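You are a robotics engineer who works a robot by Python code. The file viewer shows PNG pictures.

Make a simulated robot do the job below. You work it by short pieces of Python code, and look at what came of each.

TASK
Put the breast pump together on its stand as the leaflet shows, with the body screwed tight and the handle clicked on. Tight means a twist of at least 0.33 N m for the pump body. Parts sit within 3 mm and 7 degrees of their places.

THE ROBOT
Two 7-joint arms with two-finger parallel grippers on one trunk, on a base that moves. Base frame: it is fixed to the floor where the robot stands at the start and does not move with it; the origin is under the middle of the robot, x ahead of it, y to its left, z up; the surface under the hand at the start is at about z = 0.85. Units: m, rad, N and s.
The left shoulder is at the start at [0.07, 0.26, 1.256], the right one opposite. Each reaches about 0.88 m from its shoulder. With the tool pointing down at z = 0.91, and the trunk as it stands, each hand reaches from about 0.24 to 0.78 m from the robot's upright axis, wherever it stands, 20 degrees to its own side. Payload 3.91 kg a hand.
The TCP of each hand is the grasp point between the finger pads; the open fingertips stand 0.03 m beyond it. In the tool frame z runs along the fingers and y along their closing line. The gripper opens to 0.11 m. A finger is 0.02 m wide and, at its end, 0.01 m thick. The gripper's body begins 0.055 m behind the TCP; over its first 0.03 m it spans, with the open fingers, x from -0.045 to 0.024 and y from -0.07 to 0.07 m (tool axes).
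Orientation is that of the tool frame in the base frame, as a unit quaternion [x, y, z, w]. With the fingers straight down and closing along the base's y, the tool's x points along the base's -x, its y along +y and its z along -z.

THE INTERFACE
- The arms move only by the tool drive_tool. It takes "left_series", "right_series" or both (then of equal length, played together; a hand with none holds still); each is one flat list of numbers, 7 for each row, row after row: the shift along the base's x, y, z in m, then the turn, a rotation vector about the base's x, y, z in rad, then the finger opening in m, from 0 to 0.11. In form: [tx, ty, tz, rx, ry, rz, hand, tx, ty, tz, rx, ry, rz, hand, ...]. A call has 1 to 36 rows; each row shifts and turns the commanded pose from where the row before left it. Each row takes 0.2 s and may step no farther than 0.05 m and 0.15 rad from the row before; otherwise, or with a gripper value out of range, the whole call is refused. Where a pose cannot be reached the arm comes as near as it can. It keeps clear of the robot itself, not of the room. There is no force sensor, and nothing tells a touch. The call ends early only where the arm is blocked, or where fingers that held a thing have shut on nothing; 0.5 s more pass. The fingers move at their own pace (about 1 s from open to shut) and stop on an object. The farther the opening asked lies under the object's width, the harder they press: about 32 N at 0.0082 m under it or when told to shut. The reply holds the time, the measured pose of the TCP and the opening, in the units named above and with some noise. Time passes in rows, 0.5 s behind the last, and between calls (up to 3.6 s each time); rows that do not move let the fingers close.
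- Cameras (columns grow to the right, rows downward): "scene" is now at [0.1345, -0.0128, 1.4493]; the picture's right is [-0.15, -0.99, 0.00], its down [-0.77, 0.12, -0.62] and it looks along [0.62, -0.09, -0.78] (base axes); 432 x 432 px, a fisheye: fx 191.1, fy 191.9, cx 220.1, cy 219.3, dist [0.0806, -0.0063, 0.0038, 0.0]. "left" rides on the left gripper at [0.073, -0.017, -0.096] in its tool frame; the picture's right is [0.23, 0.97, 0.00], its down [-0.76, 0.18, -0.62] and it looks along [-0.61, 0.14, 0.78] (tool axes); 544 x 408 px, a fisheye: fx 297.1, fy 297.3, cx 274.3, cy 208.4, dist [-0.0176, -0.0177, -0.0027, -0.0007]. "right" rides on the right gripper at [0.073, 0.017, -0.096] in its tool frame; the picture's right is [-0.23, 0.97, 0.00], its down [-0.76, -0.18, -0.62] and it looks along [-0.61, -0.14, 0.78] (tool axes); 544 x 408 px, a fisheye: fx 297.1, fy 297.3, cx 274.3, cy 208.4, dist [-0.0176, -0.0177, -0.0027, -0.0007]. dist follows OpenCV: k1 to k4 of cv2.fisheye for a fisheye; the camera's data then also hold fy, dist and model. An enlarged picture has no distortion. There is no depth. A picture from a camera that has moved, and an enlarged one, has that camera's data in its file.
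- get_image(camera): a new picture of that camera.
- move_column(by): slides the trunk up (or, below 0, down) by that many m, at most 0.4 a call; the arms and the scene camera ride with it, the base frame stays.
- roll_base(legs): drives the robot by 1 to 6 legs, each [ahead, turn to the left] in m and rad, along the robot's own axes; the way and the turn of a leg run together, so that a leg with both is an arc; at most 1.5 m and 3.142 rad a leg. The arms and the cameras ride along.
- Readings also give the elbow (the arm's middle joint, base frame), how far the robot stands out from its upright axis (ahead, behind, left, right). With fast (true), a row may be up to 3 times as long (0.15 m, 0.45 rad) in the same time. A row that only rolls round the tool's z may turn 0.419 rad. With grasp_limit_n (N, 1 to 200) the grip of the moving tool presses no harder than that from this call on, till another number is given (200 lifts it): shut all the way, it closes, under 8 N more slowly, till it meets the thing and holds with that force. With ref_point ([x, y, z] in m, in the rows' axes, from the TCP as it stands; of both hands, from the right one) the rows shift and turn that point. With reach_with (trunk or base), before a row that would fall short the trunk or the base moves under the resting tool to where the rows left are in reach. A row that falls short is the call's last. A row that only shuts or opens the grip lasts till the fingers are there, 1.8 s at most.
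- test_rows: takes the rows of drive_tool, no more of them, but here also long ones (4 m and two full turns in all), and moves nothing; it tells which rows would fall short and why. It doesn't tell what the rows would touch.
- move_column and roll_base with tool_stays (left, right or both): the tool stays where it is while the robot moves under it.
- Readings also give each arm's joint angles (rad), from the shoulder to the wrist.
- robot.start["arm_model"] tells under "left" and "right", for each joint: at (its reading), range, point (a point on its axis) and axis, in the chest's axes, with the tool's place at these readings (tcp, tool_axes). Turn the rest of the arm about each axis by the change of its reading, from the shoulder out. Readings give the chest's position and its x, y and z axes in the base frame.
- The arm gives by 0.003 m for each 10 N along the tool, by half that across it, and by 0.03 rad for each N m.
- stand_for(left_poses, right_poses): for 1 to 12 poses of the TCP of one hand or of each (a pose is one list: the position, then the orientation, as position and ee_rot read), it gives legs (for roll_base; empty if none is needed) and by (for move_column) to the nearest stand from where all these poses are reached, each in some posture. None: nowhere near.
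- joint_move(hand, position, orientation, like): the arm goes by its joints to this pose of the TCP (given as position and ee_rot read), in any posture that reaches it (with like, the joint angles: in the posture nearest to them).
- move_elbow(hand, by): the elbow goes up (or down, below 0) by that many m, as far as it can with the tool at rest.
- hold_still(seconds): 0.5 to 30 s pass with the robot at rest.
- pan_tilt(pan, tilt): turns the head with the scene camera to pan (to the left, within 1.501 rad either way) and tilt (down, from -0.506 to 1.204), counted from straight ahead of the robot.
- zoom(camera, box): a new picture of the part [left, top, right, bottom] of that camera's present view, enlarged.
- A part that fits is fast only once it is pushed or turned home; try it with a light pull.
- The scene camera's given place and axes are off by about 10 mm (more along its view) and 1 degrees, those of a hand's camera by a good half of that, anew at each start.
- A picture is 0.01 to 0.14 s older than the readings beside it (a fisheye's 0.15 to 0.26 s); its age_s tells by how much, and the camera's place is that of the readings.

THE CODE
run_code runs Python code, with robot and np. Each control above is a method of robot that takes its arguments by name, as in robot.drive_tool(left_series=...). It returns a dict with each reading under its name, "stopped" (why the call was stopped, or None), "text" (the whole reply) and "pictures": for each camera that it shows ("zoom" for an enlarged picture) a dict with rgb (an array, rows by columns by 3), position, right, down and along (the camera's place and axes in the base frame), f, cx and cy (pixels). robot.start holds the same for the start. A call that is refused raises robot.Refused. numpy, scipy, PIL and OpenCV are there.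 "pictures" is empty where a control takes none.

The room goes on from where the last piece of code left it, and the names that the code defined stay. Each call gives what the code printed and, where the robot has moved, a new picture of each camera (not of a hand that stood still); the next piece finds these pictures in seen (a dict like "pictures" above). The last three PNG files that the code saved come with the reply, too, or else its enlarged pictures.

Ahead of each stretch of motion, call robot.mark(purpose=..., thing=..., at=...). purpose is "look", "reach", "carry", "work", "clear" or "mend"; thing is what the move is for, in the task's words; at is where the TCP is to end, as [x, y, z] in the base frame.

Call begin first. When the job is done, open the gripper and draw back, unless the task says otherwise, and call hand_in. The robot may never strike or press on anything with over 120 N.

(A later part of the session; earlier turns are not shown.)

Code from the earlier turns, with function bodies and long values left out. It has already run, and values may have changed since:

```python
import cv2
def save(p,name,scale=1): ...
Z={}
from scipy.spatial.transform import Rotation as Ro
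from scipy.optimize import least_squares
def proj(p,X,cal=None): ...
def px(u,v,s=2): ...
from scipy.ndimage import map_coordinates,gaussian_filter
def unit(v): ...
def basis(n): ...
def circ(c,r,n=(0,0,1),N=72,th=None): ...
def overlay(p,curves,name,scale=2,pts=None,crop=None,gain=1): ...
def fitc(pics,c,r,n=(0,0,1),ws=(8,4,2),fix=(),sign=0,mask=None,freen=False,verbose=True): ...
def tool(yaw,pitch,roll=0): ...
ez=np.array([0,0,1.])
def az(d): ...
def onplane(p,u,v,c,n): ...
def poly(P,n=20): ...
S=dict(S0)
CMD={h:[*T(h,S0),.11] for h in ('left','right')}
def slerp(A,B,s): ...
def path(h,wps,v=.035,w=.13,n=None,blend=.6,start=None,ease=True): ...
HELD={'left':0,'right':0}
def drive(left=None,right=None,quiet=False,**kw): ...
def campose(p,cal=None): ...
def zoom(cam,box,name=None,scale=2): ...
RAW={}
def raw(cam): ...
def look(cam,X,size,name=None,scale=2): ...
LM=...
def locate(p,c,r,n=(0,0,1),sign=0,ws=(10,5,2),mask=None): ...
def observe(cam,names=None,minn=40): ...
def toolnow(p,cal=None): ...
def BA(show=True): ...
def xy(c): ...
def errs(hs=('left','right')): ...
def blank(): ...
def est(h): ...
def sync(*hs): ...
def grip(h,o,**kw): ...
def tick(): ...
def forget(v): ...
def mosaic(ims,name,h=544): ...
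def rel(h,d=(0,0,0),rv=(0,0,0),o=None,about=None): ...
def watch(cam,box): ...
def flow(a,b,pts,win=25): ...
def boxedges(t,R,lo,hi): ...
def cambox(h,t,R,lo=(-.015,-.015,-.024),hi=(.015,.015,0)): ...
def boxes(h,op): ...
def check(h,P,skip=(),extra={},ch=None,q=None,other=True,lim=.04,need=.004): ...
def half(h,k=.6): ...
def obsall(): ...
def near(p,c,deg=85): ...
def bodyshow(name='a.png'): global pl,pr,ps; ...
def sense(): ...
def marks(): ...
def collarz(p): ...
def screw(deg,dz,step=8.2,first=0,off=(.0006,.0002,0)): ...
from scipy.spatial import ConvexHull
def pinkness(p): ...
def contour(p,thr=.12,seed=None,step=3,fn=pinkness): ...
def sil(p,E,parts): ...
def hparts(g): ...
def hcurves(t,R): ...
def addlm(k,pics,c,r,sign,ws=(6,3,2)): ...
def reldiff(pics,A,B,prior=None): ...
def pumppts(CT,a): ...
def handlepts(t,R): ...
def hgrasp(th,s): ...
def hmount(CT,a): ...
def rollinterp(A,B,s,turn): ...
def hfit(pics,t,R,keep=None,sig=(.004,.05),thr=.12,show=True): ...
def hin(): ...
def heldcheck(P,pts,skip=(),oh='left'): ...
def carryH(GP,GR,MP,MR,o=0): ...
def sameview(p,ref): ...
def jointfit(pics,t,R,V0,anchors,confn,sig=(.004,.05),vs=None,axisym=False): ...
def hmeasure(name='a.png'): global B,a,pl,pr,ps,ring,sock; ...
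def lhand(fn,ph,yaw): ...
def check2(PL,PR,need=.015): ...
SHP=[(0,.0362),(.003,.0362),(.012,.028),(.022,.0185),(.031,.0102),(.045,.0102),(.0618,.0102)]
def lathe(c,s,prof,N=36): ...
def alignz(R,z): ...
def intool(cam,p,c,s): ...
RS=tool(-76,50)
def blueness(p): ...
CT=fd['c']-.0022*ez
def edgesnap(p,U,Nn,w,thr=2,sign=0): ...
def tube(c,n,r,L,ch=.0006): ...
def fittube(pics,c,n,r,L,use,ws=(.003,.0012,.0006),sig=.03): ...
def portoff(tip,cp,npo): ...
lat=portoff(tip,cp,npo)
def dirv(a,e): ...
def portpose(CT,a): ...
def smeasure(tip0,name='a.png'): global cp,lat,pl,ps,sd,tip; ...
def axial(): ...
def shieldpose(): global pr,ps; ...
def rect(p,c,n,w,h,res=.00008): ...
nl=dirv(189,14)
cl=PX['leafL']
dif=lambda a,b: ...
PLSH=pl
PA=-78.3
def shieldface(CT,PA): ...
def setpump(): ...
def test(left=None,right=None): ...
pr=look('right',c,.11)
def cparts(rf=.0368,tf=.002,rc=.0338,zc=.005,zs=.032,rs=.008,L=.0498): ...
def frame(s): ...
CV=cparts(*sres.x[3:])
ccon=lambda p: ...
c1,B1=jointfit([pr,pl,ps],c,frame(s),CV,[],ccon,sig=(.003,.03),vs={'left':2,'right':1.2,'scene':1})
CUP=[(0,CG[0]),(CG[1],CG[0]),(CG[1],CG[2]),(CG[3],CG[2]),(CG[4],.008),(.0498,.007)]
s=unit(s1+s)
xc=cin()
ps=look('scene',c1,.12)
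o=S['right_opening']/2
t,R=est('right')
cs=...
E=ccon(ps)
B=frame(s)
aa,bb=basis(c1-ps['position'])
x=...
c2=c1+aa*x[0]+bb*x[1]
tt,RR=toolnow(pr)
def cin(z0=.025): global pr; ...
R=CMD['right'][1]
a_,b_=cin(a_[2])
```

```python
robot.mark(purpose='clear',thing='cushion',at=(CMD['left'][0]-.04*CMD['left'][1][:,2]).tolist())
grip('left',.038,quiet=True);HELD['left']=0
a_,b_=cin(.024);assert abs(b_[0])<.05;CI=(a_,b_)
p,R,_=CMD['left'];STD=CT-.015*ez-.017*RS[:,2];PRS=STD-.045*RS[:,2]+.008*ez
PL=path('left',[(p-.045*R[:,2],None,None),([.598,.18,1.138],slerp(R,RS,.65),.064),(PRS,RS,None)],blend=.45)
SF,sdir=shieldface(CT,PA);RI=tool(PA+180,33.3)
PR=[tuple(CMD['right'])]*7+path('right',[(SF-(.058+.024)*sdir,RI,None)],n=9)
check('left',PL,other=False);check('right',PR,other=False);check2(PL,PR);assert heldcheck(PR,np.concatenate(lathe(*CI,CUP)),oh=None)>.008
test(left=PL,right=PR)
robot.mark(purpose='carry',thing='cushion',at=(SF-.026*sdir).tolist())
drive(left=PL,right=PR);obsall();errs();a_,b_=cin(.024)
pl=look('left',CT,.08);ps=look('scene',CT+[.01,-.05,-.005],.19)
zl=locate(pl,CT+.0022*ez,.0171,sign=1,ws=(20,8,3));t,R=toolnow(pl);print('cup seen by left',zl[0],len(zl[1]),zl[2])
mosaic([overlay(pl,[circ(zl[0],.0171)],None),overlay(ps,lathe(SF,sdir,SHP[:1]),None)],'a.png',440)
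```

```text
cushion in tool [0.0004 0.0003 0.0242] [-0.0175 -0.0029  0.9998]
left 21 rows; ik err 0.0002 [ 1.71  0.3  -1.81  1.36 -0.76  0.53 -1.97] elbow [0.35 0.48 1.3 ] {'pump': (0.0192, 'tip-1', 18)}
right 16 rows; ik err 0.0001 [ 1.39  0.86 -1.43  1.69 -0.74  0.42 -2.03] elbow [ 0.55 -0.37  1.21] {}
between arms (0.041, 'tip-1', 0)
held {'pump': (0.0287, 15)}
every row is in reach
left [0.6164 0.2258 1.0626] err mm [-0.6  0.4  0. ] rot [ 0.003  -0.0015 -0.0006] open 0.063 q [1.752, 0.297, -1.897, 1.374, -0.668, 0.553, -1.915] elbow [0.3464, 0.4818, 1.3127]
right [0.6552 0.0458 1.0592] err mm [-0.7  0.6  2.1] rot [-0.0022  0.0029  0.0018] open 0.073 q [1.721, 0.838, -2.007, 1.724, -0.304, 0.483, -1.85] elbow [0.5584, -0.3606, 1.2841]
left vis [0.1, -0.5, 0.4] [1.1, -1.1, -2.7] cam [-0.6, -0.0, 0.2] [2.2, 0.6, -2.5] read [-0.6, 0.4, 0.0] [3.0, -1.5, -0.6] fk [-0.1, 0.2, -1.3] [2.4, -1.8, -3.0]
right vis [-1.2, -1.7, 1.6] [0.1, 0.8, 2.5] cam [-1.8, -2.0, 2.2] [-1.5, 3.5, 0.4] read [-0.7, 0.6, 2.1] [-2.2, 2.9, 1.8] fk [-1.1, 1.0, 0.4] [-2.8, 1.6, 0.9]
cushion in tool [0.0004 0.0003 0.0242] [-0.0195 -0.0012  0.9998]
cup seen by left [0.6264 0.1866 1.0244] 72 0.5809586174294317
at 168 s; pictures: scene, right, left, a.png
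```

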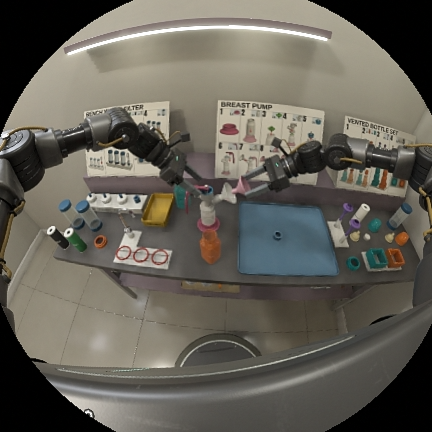

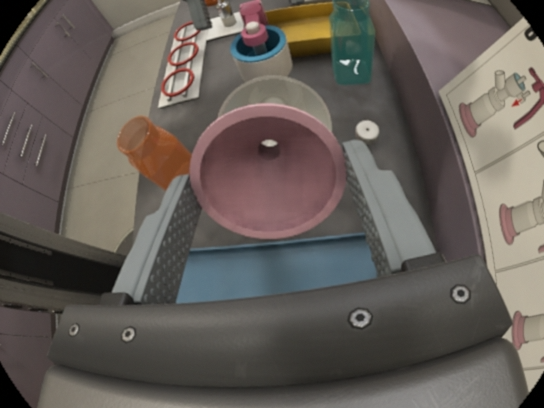

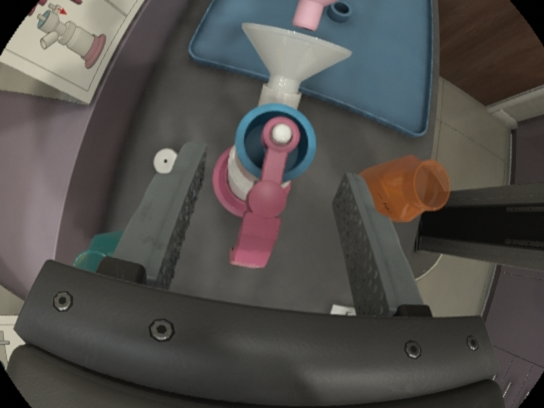

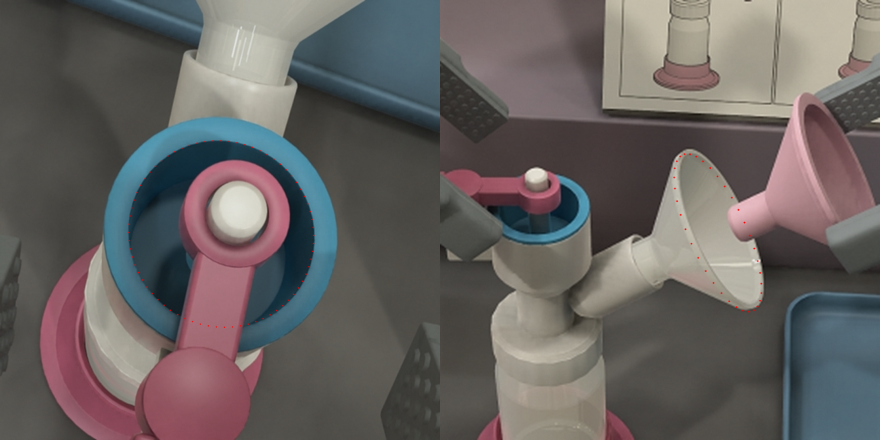

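```python
STD=CT-.015*ez-.017*RS[:,2]+[-.0004,0,0]
PL=path('left',[(STD,RS,None)],v=.018);check('left',PL)
half('right',.7);RI2=RI@Ro.from_rotvec(np.cross(b_,ez)).as_matrix()
PR=path('right',[(SF-.028*sdir-RI2@a_,RI2,None)],n=5)
drive(left=PL,right=PR,quiet=True)
pl=look('left',CT,.07);zl=locate(pl,CT+.0022*ez,.0171,sign=1,ws=(20,6,3));t,R=toolnow(pl);d=R.T@(zl[0]-.017*ez-t);print('cup in tool',d);assert abs(d[1])<.004
p=CMD['left'][0]+.7*d[1]*CMD['left'][1][:,1]
drive(left=[(p,CMD['left'][1],.053),(p,CMD['left'][1],.03)]);HELD['left']=.042
def cmeasure(name='a.png'):
    global pl,ps,pr,cc,sc_,SF,sdir,lat,gap
    obsall();a,b=cin(.024);t,R=toolnow(pr);cc=t+R@a;sc_=R@b
    pr=zoom('right',[170,55,370,255]);pl=zoom('left',[215,0,385,130]);ps=look('scene',SF-.008*sdir,.115)
    M=[];y=[];ims=[];SV=lambda c:[np.concatenate(lathe(c,sdir,[(0,.0362),(.0025,.0362),(.0283,.0102)],64))];CVw=lambda c:[c+v@frame(sc_).T for v in CV]
    for p in (pr,pl,ps):
        aa,bb=basis(SF-campose(p)[0]);k=np.linalg.norm(SF-p['position'])/p['f'];sh=lambda x:aa*x[0]+bb*x[1]
        E=ccon(p);x=np.zeros(2);z=np.zeros(2)
        for lim in (.004,.0015,.0007):
            Ek=E[abs(sil(p,E,CVw(cc+sh(x))))<lim/k]
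            if p is not pr: Ek=Ek[sil(p,Ek,SV(SF+sh(z)))>3]
            x=least_squares(lambda x:np.r_[sil(p,Ek,CVw(cc+sh(x))),x/.004],x,loss='cauchy',f_scale=max(1,lim/k/4),x_scale=.001).x
            U=proj(p,SV(SF+sh(z))[0]);U=U[ConvexHull(U).vertices];U=np.r_[U,U[:1]];l=np.r_[0,np.cumsum(np.linalg.norm(np.diff(U,axis=0),axis=1))]
            ll=np.linspace(0,l[-1],200,endpoint=False);U=np.c_[np.interp(ll,l,U[:,0]),np.interp(ll,l,U[:,1])];tt=np.roll(U,-1,0)-np.roll(U,1,0);Nn=np.c_[tt[:,1],-tt[:,0]];Nn/=np.linalg.norm(Nn,axis=1)[:,None]
            m=sil(p,U,CVw(cc+sh(x)))>lim/k+2;Es=edgesnap(p,U[m],Nn[m],max(lim/k,2),sign=-1)
            if len(Es)>5: z=least_squares(lambda z:np.r_[sil(p,Es,SV(SF+sh(z))),z/.004],z,loss='cauchy',f_scale=max(1,lim/k/4),x_scale=.001).x
        print(p['cam'],(x*1e3).round(1),len(Ek),(z*1e3).round(1),len(Es));M+=[aa,bb];y+=list(x-z)
        ims.append(overlay(p,lathe(cc+sh(x),sc_,[CUP[0],CUP[4]])+lathe(SF+sh(z),sdir,[(0,.0362),(.0283,.0102)]),None))
    dd=np.linalg.lstsq(np.array(M),np.array(y),rcond=None)[0];print('res',((np.array(M)@dd-y)*1e3).round(1))
    lat=portoff(cc+dd,SF,-sdir);gap=-(cc+dd-SF)@sdir;print('axis mismatch',np.cross(sc_,sdir));mosaic(ims,name,480)
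cmeasure()
```

```text
left 5 rows; ik err 0.0002 [ 1.62  0.24 -1.79  1.31 -0.75  0.46 -1.99] elbow [0.36 0.46 1.27] {'pump': (0.0102, 'tip-1', 4)}
cup in tool [ 0.0015 -0.0003  0.015 ]
left [0.623  0.1987 1.0202] err mm [-0.8  1.3  0.1] rot [ 0.0019  0.0002 -0.    ] open 0.0421 q [1.674, 0.232, -1.909, 1.326, -0.63, 0.496, -1.923] elbow [0.3603, 0.4609, 1.2805]
cushion in tool [0.0004 0.0003 0.0242] [-0.0182 -0.0014  0.9998]
right [ 0.2 -0.2] 301 [-1.2 -0.1] 69
left [ 0.1 -1.2] 103 [2.  0.7] 81
scene [-0.2  0.2] 39 [-0.5  1.5] 95
res [-0.2  0.3  0.4  0.6  0.3 -0.7]
tip-port mm: along 25.9 side -2.18 up -0.19
axis mismatch [ 0.0033 -0.0011 -0.0027]
at 170 s; pictures: scene, right, left, a.png
```

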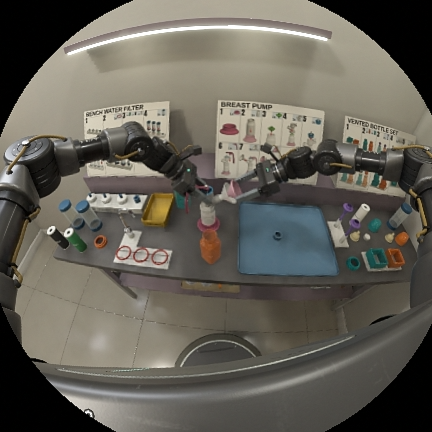

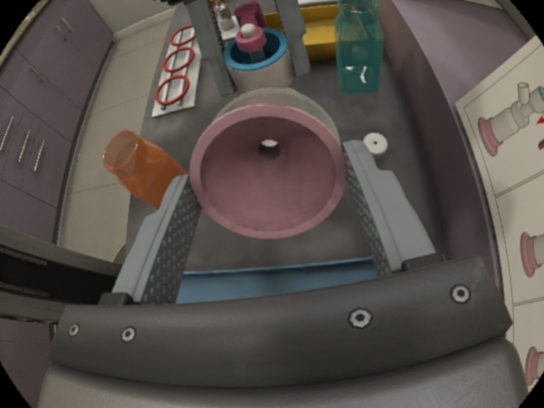

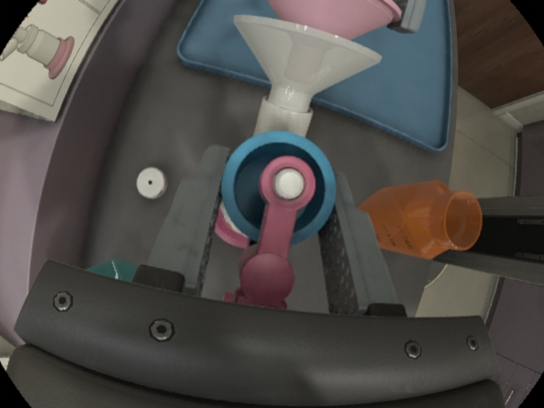

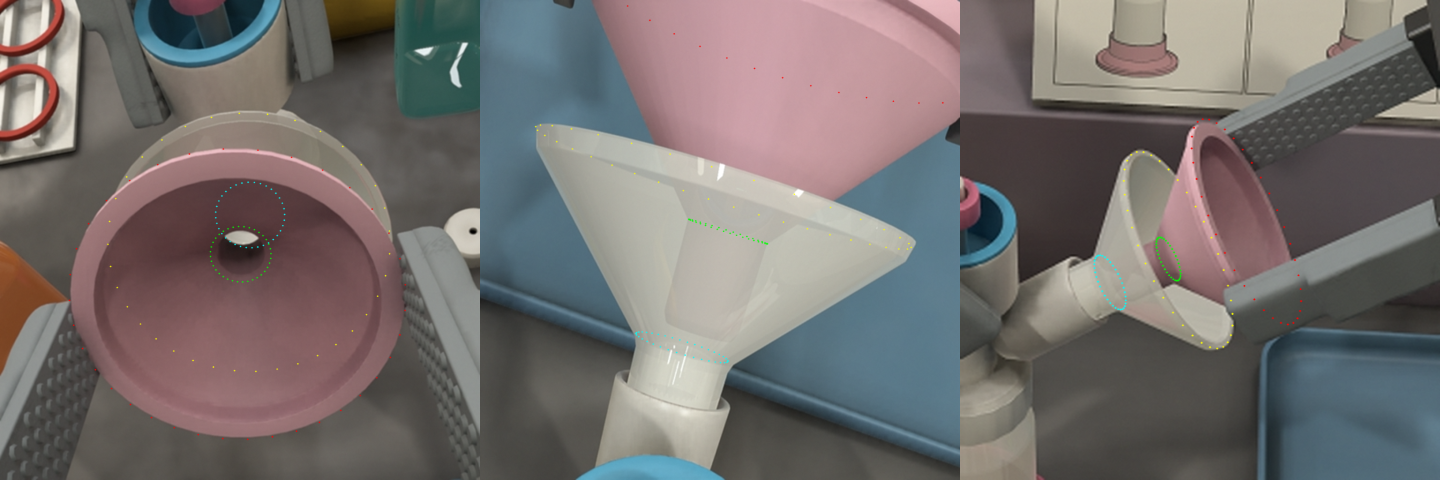

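```python
w=rel('right',-lat+.002*sdir,[0,0,.022],about=cc)
PA=-77.0;SF,sdir=shieldface(CT,PA)
drive(right=path('right',[w,(w[0]+.014*sdir,None,None)],v=.0035,blend=.15));cmeasure();print(axial())
```

```text
right [0.6485 0.0855 1.0325] err mm [-1.8  2.8  1.1] rot [-0.007   0.002   0.0027] open 0.073 q [1.639, 0.744, -1.986, 1.665, -0.257, 0.45, -1.859] elbow [0.5704, -0.3274, 1.263]
cushion in tool [-0.      0.0002  0.0241] [-0.0011  0.0038  1.    ]
right [0.  0.1] 340 [ 1.  -0.4] 44
left [0.6 0.4] 203 [0.  0.7] 97
scene [0.2 3.5] 22 [-0.5  0.3] 80
res [-0.4  0.6  0.6  0.8  0.1 -1. ]
tip-port mm: along 10.9 side 0.72 up 1.89
axis mismatch [-0.0143 -0.0014  0.0028]
{'left': 1.0, 'right': 1.8}
at 172 s; pictures: scene, right, a.png
```

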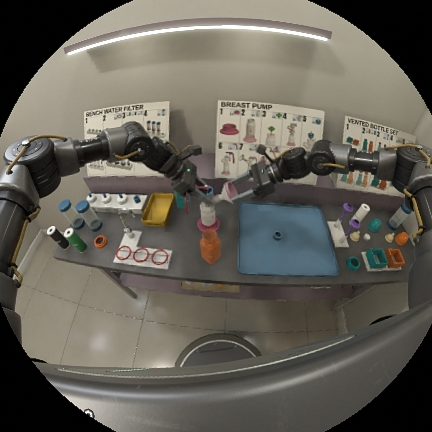

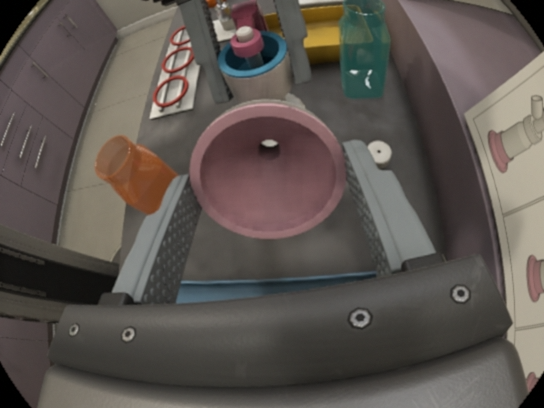

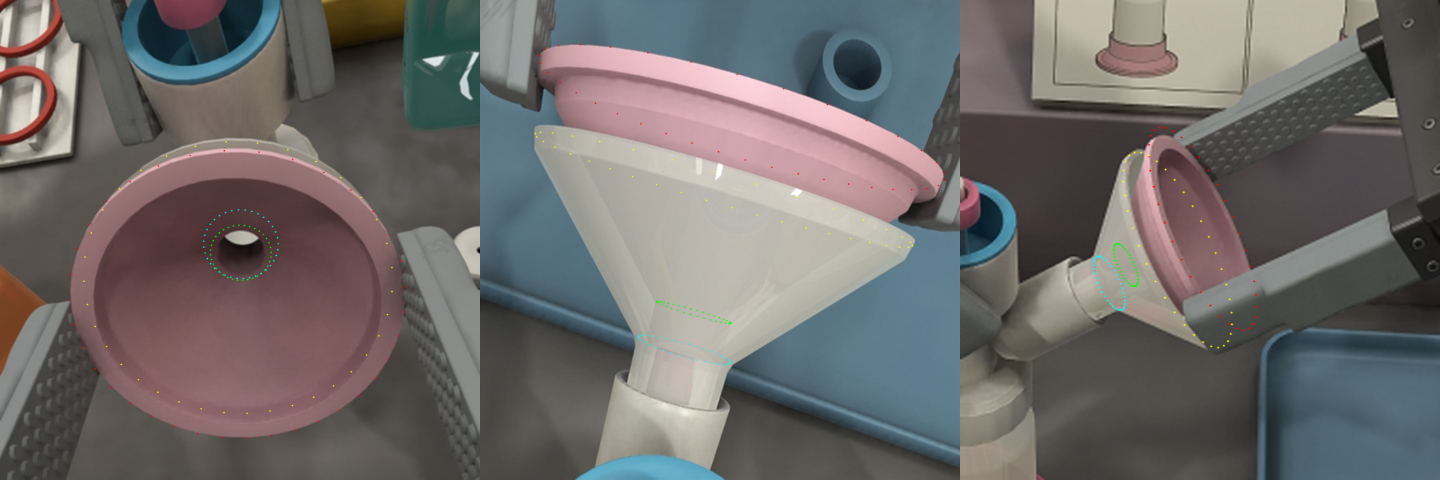

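```python
npo=-sdir;hs=unit(np.cross(ez,npo))
robot.mark(purpose='work',thing='cushion',at=(CMD['right'][0]+.008*sdir).tolist())
w=rel('right',-.0006*hs+.002*sdir)
drive(right=path('right',[w,(w[0]+.0085*sdir,None,None)],v=.003,blend=.15));obsall();print(axial());cin(.024)
pl=zoom('left',[215,0,385,130]);ps=look('scene',SF,.1)
mosaic([pl['rgb'],ps['rgb']],'a.png',544)
```

```text
right [0.6472 0.09   1.0282] err mm [-0.5 -1.1  2.6] rot [-0.0028  0.0044  0.002 ] open 0.073 q [1.627, 0.73, -1.981, 1.658, -0.253, 0.443, -1.859] elbow [0.5734, -0.3219, 1.2635]
{'left': 1.8, 'right': -3.3}
cushion in tool [-0.      0.0002  0.024 ] [-0.0008  0.0027  1.    ]
at 174 s; pictures: scene, right, a.png
```

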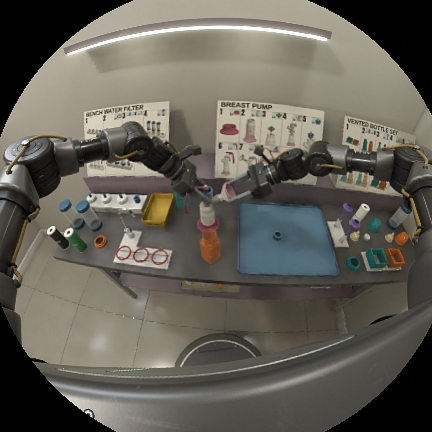

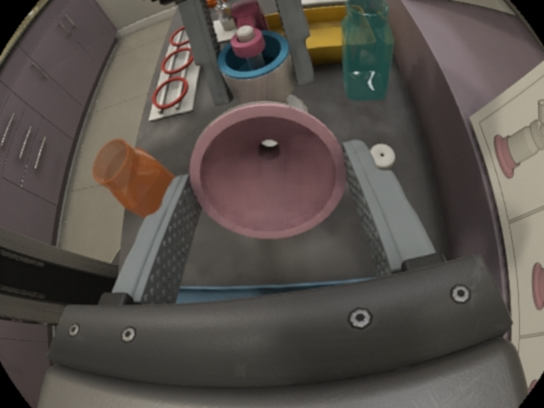

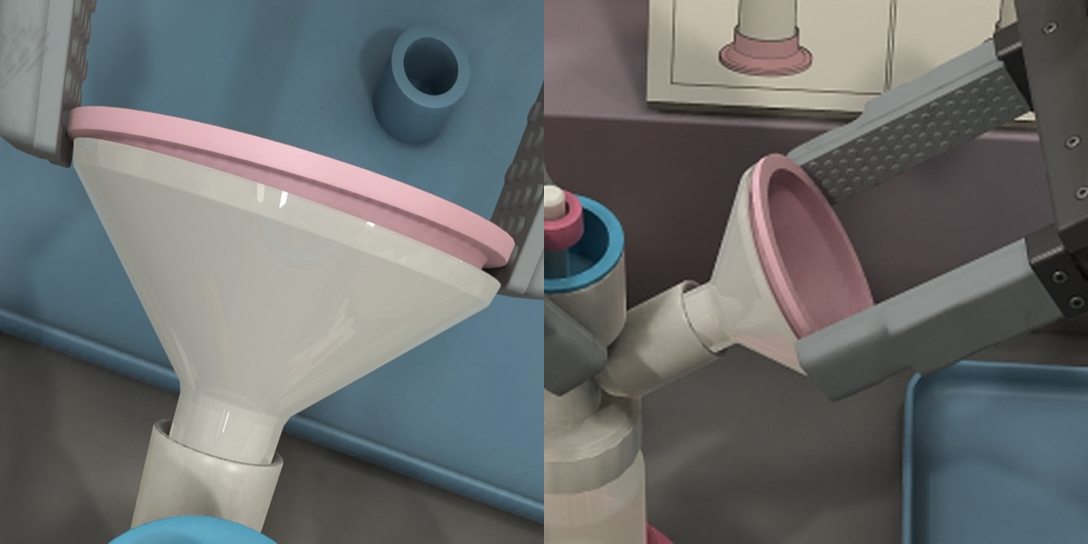

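```python
pl0=pl
drive(right=path('right',[rel('right',.003*sdir)],n=3));obsall();print(axial());cin(.024)
pl=zoom('left',[215,0,385,130]);ps=look('scene',SF,.1)
mosaic([pl['rgb'],dif(pl0,pl),ps['rgb']],'a.png',480)
```

```text
right [0.6473 0.0902 1.0283] err mm [ 0.2 -3.4  4.3] rot [-0.0021  0.0038  0.0034] open 0.073 q [1.623, 0.726, -1.979, 1.655, -0.25, 0.445, -1.859] elbow [0.5712, -0.3204, 1.2608]
{'left': 3.0, 'right': -5.1}
cushion in tool [0.0005 0.0003 0.0241] [-0.0169 -0.0002  0.9999]
at 175 s; pictures: scene, a.png
```

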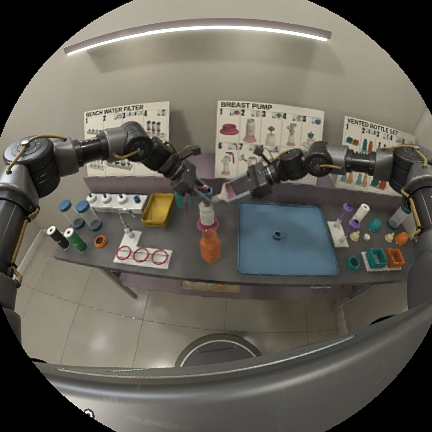

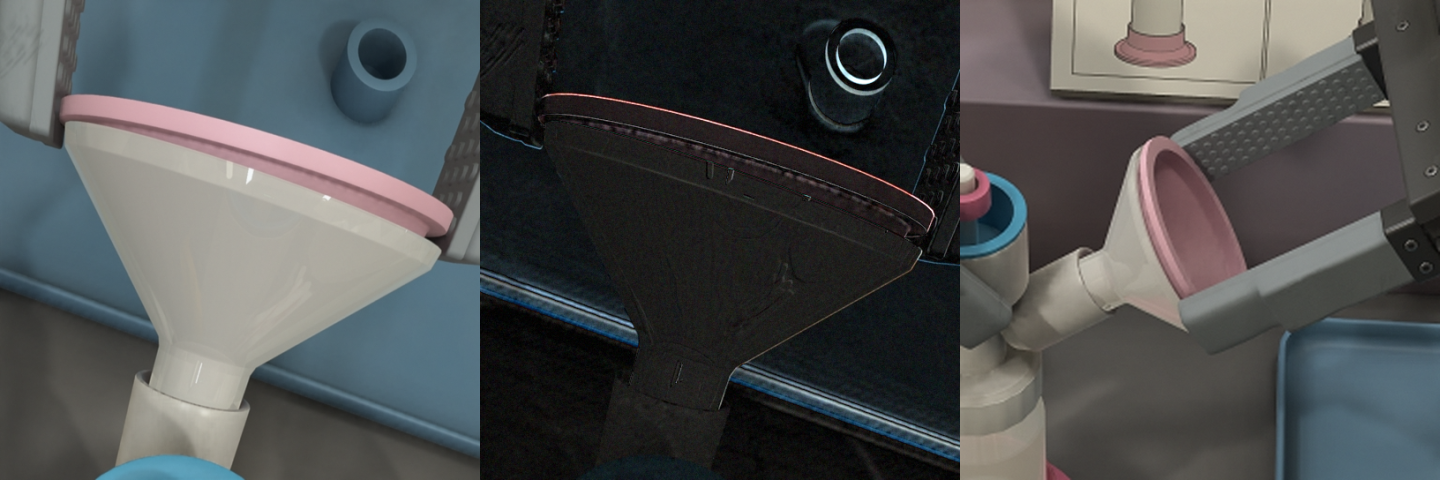

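```python
p,R,o=CMD['right'];p1=p-.0065*sdir
drive(right=[(p-.003*sdir,R,o),(p1,R,o),(p1,R,.083)],quiet=True);HELD['right']=0
p2=p1-.0125*sdir
drive(right=path('right',[(p2,None,None)],n=3));obsall();print(axial())
pl=zoom('left',[205,0,395,130]);ps=look('scene',SF,.11);a_,b_=cin(.036)
mosaic([pl['rgb'],ps['rgb']],'a.png',440)
```

```text
right [0.6489 0.0794 1.0342] err mm [-1.8  1.3 -0.2] rot [ 0.0003 -0.0061  0.001 ] open 0.0829 q [1.655, 0.754, -2.009, 1.672, -0.237, 0.457, -1.861] elbow [0.5694, -0.3319, 1.2686]
{'left': 0.2, 'right': 1.2}
cushion in tool [0.     0.0001 0.0352] [-0.0035  0.0083  1.    ]
at 177 s; pictures: scene, right, a.png
```

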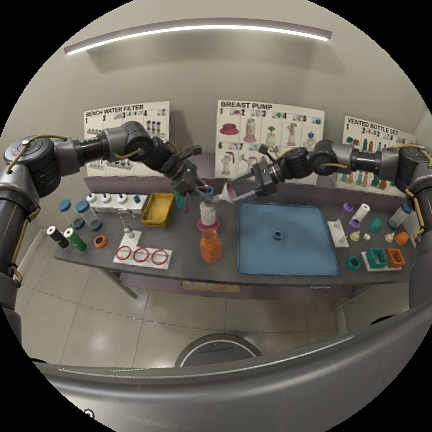

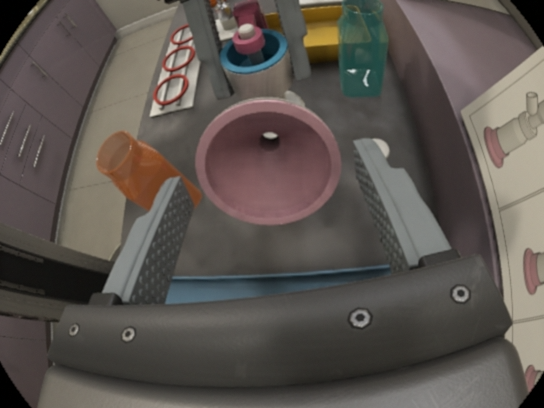

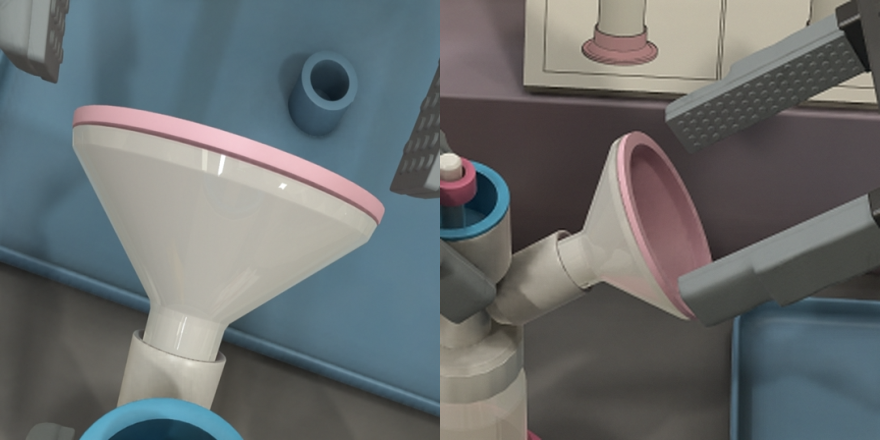

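```python
pl0=pl;p,R,o=CMD['right']
drive(right=[(p,R,.061)]+path('right',[(p+.0112*sdir,None,None)],start=(p,R,.061),v=.0035));obsall();print(axial())
pl=zoom('left',[205,0,395,130]);ps=look('scene',SF,.11)
mosaic([pl['rgb'],dif(pl0,pl),ps['rgb']],'a.png',440)
```

```text
right [0.6476 0.0864 1.0314] err mm [-1.  -0.8  3.1] rot [ 0.003  -0.0083 -0.0005] open 0.061 q [1.642, 0.74, -2.002, 1.67, -0.232, 0.438, -1.859] elbow [0.5721, -0.3269, 1.2657]
{'left': 1.2, 'right': -3.2}
at 179 s; pictures: scene, right, a.png
```

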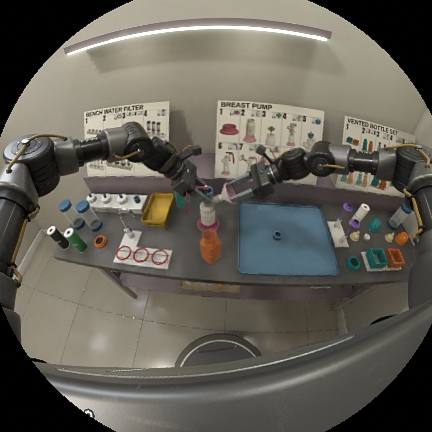

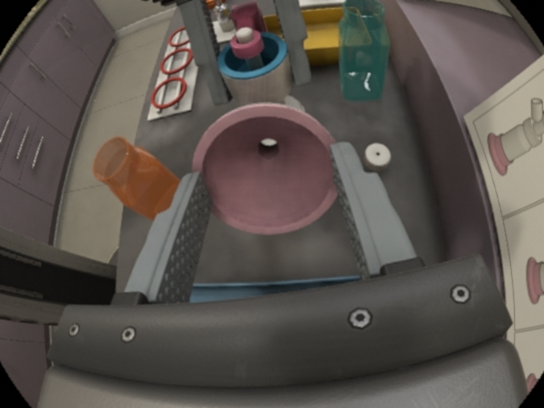

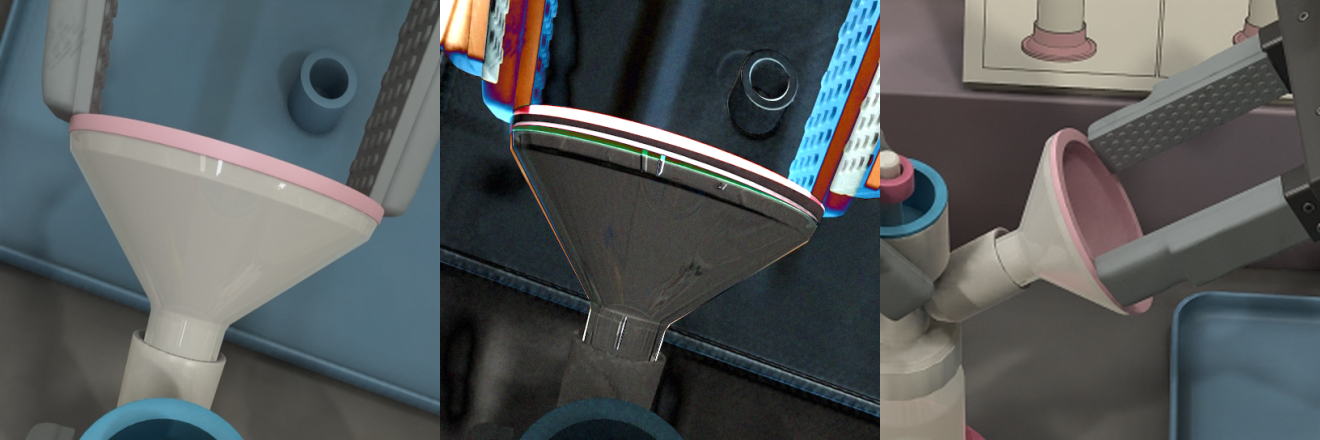

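```python
p,R,o=CMD['right'];HELD.update(left=0,right=0)
PR=path('right',[(p-.008*sdir,None,None)],n=2);PR+=path('right',[(p-.035*sdir,None,None),(p-.11*sdir+[0,-.02,.01],tool(100,22),.11)],start=PR[-1],v=.03)
check('right',PR[2:],other=False)
robot.mark(purpose='clear',thing='cushion',at=PR[-1][0].tolist())
drive(right=PR,quiet=True);plf=zoom('left',[220,0,370,160])
p,R,o=CMD['left'];sl=(p,R,.066)
PL=path('left',[(p-.045*R[:,2]+.015*ez,None,None),(p-.11*R[:,2]+[-.02,.02,.03],tool(-68,42),.11)],start=sl,v=.03)
check('left',PL)
robot.mark(purpose='clear',thing='pump body',at=PL[-1][0].tolist())
drive(left=[sl]+PL);obsall()
ps=look('scene',CT+[0,-.005,-.065],.26,'a.png')
mosaic([look('right',CT+[0,-.03,-.06],.25)['rgb'],look('left',CT+[0,-.0,-.03],.25)['rgb'],dif(PLSH,plf)],'b.png',480)
```

```text
right 6 rows; ik err 0.0002 [ 1.35  1.05 -1.39  1.7  -0.58  0.63 -2.03] elbow [ 0.52 -0.43  1.21] {'pump': (0.0208, 'tip1', 0)}
left 7 rows; ik err 0.0001 [ 1.74  0.57 -1.66  1.57 -0.77  0.5  -1.85] elbow [0.28 0.56 1.31] {'pump': (0.0114, 'tip-1', 0)}
left [0.5871 0.2871 1.1327] err mm [ 0.4  1.1 -1.7] rot [ 0.     -0.0031 -0.0025] open 0.1101 q [1.812, 0.56, -1.806, 1.578, -0.632, 0.529, -1.791] elbow [0.277, 0.5564, 1.3328]
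at 183 s; pictures: scene, right, left, a.png, b.png
```

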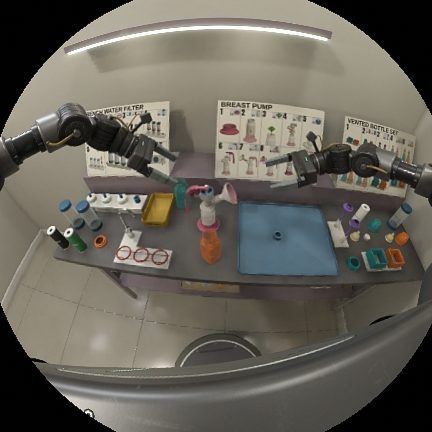

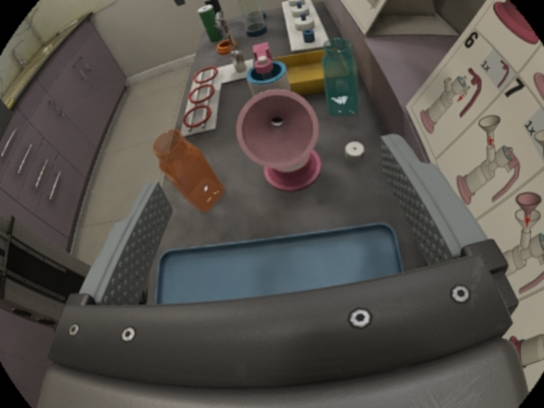

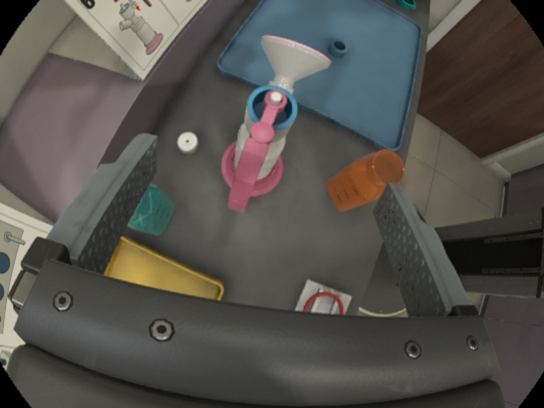

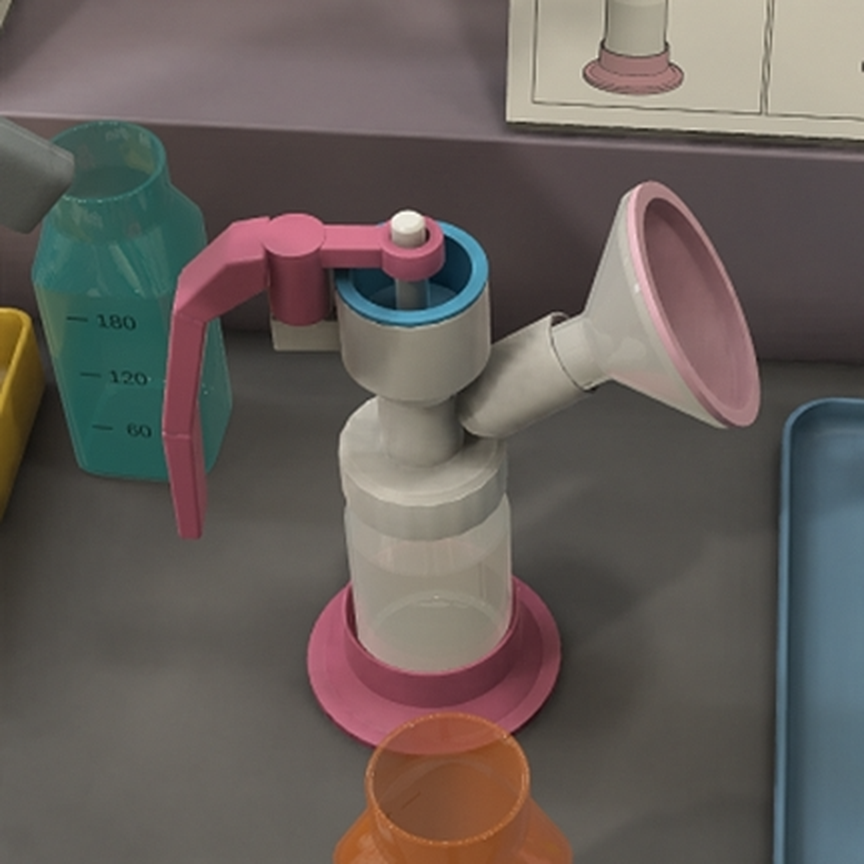

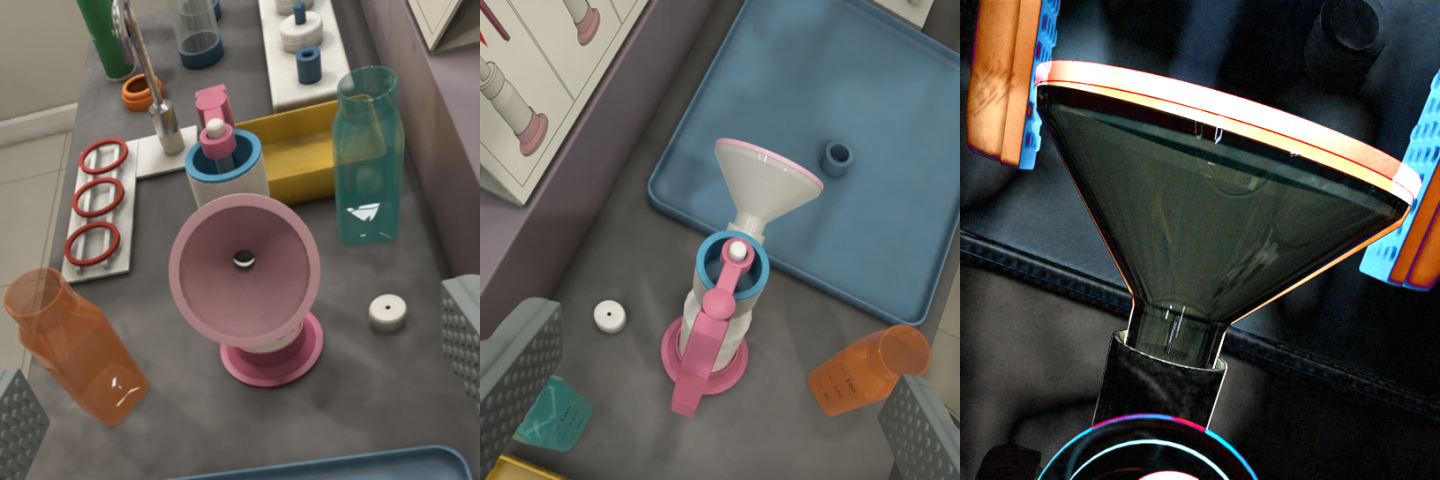

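```python
P3=lambda X,s:[look(c_,X,s) for c_ in('scene','left','right')]
pp=P3(CT,.075);fd=fitc(pp,CT+.0022*ez,.0171,ws=(14,6,3),sign=1,fix=(3,));CT=fd['c']-.0022*ez
pst=P3(xy(CT)+.86*ez,.12);fst=fitc(pst,xy(CT)+.8527*ez,.043,ws=(10,5,2),fix=(3,));print('stand slid mm',((fst['c']-LM['stand_foot']['c'])*1e3).round(1),'lean deg',np.degrees(np.linalg.norm(xy(CT-fst['c']))/.17))
cp,npo=portpose(CT,PA);pq=P3(cp+.025*npo,.115);cp,n_=fittube(pq[:2],cp,npo,.013,.03,.015,sig=.01)
fc=fitc([pq[0],pq[2]],cp+.038*npo,.0368,n=npo,ws=(10,5,2),freen=True,fix=(3,));portoff(fc['c'],cp,npo);print('cushion tilt deg',np.degrees(np.arccos(fc['n']@npo)),'radial',np.linalg.norm(xy(fc['c']-CT)))
ph=P3(CT+[-.008,.035,-.02],.16);a,B=hfit(ph,*hmount(CT,PA));print('handle',a-CT,B[:,2])
pz=zoom('scene',[288,146,324,182]);c1=onplane(pz,216,216,cl,nl)
mosaic([overlay(pq[0],[circ(fc['c'],.0368,fc['n']),circ(cp,.013,npo)],None),look('scene',a-.018*ez,.06)['rgb'],rect(pz,c1,nl,.09,.09,.00018)],'a.png',500)
```

```text
c [0.6269 0.1873 1.0244] r 0.0171  n [71, 79, 77] med 0.53
c [0.6267 0.1881 0.8525] r 0.0430  n [73, 57, 57] med 0.31
stand slid mm [-4.7 -1.  -0.3] lean deg 0.2905504029831853
tube [0.6364 0.1428 0.9926] az -78.2 el 34.1 [55, 52] med 0.11
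c [0.6442 0.1082 1.0129] r 0.0368 [ 0.1836 -0.8327  0.5224] n [78, 47] med 0.25
tip-port mm: along 40.7 side -0.23 up -2.48
cushion tilt deg 1.8691431781288932 radial 0.08095304578972559
hfit [  0.1  -0.4   1.8 -10.    3.3 -20.3] [196, 147, 59] med mm 0.20
handle [-0.0071  0.0308  0.015 ] [0.0034 0.01   0.9999]
at 183 s; pictures: a.png
```

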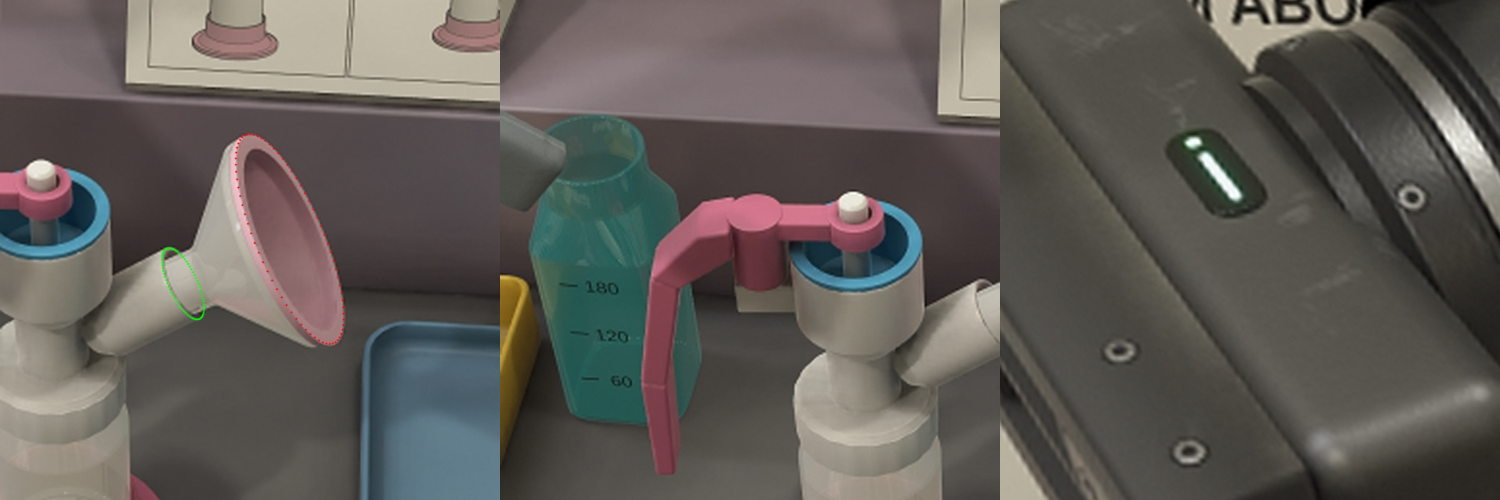

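```python
ks=[k for k in RAW if k[0]=='left' and (145<k[1]<149 or 169.5<k[1]<182)];print(ks)
ims=[]
for k in ks:
    im=cv2.resize(RAW[k]['rgb'][0:150,225:390],None,fx=2.4,fy=2.4,interpolation=cv2.INTER_CUBIC).copy()
    for u,v in ((28,45),(372,135),(205,72),(108,240),(205,265)): cv2.drawMarker(im,(u,v),(255,0,0),cv2.MARKER_CROSS,9,1)
    cv2.putText(im,str(k[1]),(5,350),0,.7,(255,255,0),2);ims.append(im)
ims+= [np.zeros_like(ims[0])]*(-len(ims)%3)
save(np.concatenate([np.concatenate(ims[i:i+3],1) for i in range(0,len(ims),3)],0),'a.png')
ims=[]
for k in [k for k in RAW if k[0]=='scene' and (147.5<k[1]<149 or 167<k[1]<169 or 176.5<k[1])]:
    u,v=proj(RAW[k],cp+.015*npo)[0];u,v=int(u),int(v)
    im=cv2.resize(RAW[k]['rgb'][v-18:v+18,u-26:u+18],None,fx=7,fy=7,interpolation=cv2.INTER_CUBIC).copy();cv2.putText(im,str(k[1]),(5,20),0,.7,(255,255,0),2);ims.append(im)
save(np.concatenate(ims,1),'b.png')
```

```text
[('left', 145.8), ('left', 146.6), ('left', 147.6), ('left', 170.2), ('left', 172.0), ('left', 173.5), ('left', 174.5), ('left', 176.6), ('left', 178.5)]
at 183 s; pictures: a.png, b.png
```

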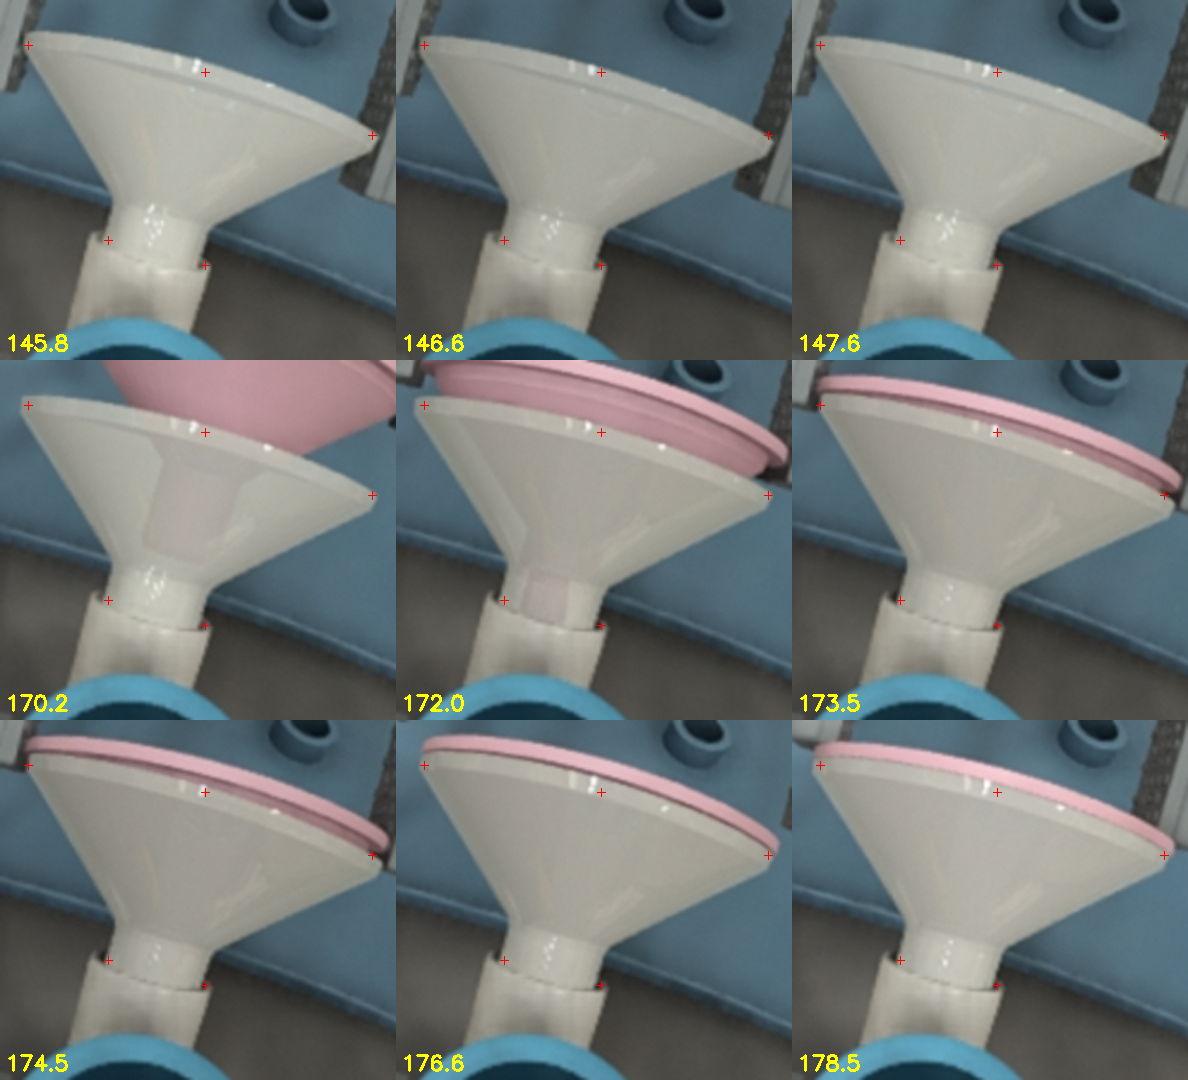

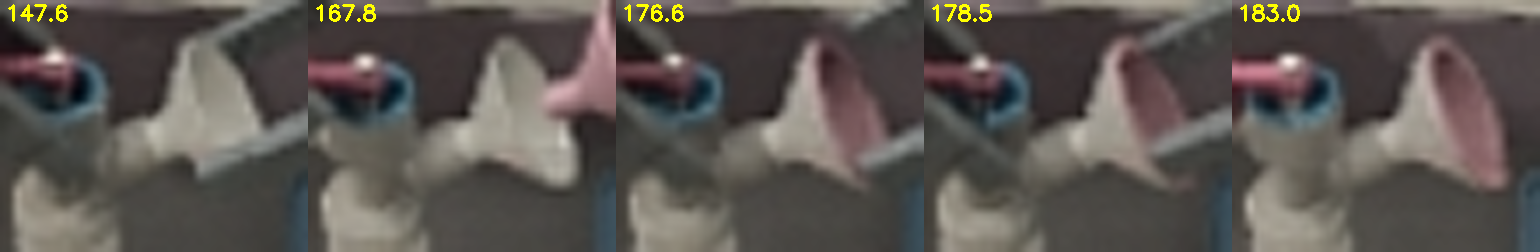

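```python
pL=Z['r_leaf'];cL=onplane(pL,*px(560,700),cl,nl);exl=-az(99);eyl=np.cross(nl,exl);eyl*=np.sign(eyl[2])
def lproj(X,x):
    v=dirv(x[0],x[1]);r_=unit(np.cross(ez,v));u_=np.cross(v,r_);Y=np.atleast_2d(X)-[0,0,.95];k=1/(1-x[2]*(Y@v));a_=Y@r_*k;b_=Y@u_*k
    return (proj(pL,cL+np.outer(x[3]*(a_+x[7]*b_)+x[4],exl)+np.outer(x[3]*x[6]*b_+x[5],eyl))+.5)*2
def model(x):
    n=dirv(0,x[9]);m=np.array([x[10],0,.9923])
    return dict(stand=([0,0,.8774],.0294,ez),collar=([0,0,.9376],.0252,ez),cup=([0,0,1.0218],.0215,ez),mouth=(m,.0128,n),face=(m+x[8]*n,.0368,n))
D=dict(stand=[(422,415),(470,392),(540,383),(600,388),(653,410)],collar=[(409,650),(450,631),(510,621),(570,626),(615,648)],cup=[(388,1000),(430,978),(480,970),(530,974),(568,990)],
 mouth=[(712,812),(690,815),(662,847),(647,885),(648,905)],face=[(878,793),(905,808),(912,835),(900,885),(880,925),(830,820),(780,875),(740,935),(722,972)])
D={k:np.array(v,float) for k,v in D.items()}
def res(x):
    r=[];M=model(x)
    for k,E in D.items():
        U=lproj(circ(*M[k],N=360),x);i=np.argmin(((E[:,None]-U)**2).sum(-1),1);t=U[(i+1)%360]-U[i-1];t/=np.linalg.norm(t,axis=1)[:,None];e=E-U[i];r+=list(e[:,0]*t[:,1]-e[:,1]*t[:,0])
    return np.r_[r,(x[2]-1.2)/.6,(x[6]-1)/.05,x[7]/.03,(x[9]-33.6)/.5,(x[10]-.0462)/.0003]
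x0=np.array([65,20,1.2,.375,0,0,1,0,.038,33.6,.0462])
anc=np.array([[0,0,.8774],[0,0,.9376],[0,0,1.0218],[.0462,0,.9923],[.078,0,1.013]]);uv=np.array([[538,425],[512,660],[478,1005],[680,858],[812,905]])
x0[:6]=least_squares(lambda y:np.r_[(lproj(anc,np.r_[y,x0[6:]])-uv).ravel(),(y[0]-65)/2,(y[1]-20)/2,(y[2]-1.2)/.2],x0[:6],x_scale=[1,1,.1,.01,.001,.001]).x
xs=[1,1,.1,.01,.001,.001,.01,.01,.001,1,.001];sl_=least_squares(res,x0,x_scale=xs,loss='soft_l1');x=sl_.x
gray=gaussian_filter(pL['rgb'].astype(float).mean(-1),.6)
for k in D:
    U=lproj(circ(*model(x)[k],N=360),x);E=[]
    for i in range(0,360,6):
        if np.linalg.norm(poly(D[k],10)-U[i],axis=1).min()>6: continue
        t=unit(U[(i+1)%360]-U[i-1]);q=U[i]+np.arange(-4,4.1,.25)[:,None]*[t[1],-t[0]];j=map_coordinates(gray,[q[:,1]/2-.5,q[:,0]/2-.5],order=3).argmin()
        if 0<j<32: E.append(q[j])
    D[k]=np.array(E)
sl_=least_squares(res,x,x_scale=xs,loss='soft_l1');x=sl_.x;sd_=np.sqrt(np.diag(np.linalg.inv(sl_.jac.T@sl_.jac)))
print(x,'face from mouth %.1f +- %.1f mm'%(x[8]*1e3,sd_[8]*1e3),np.median(abs(sl_.fun)))
im=cv2.resize(pL['rgb'],None,fx=2,fy=2,interpolation=cv2.INTER_CUBIC)
for k,m in model(x).items():
    for u,v in lproj(circ(*m,N=48),x): cv2.circle(im,(int(u),int(v)),2,(255,255,0),-1)
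# the real one, from the inner edge of the flange and the diaphragm
pr=look('right',fc['c'],.1);fo_=fitc([pr,pq[0]],fc['c'],.0368,n=fc['n'],ws=(4,2),freen=True,fix=(3,));c0,n0=CT+.0462*az(-77.6)-.0295*ez,dirv(-77.6,33.6);portoff(fo_['c'],c0,n0)
mosaic([im[340:1060,340:960]],'a.png',500)
```

```text
[77.0307 17.0837 -0.4942  0.3816  0.005  -0.0008  1.0981 -0.0827  0.0386 35.6129  0.0457] face from mouth 38.6 +- 0.2 mm 0.4404737398800681
c [0.6441 0.1082 1.0129] r 0.0368 [ 0.1833 -0.8335  0.5212] n [52, 87] med 0.26
tip-port mm: along 40.1 side -0.15 up -2.44
at 183 s; pictures: a.png
```

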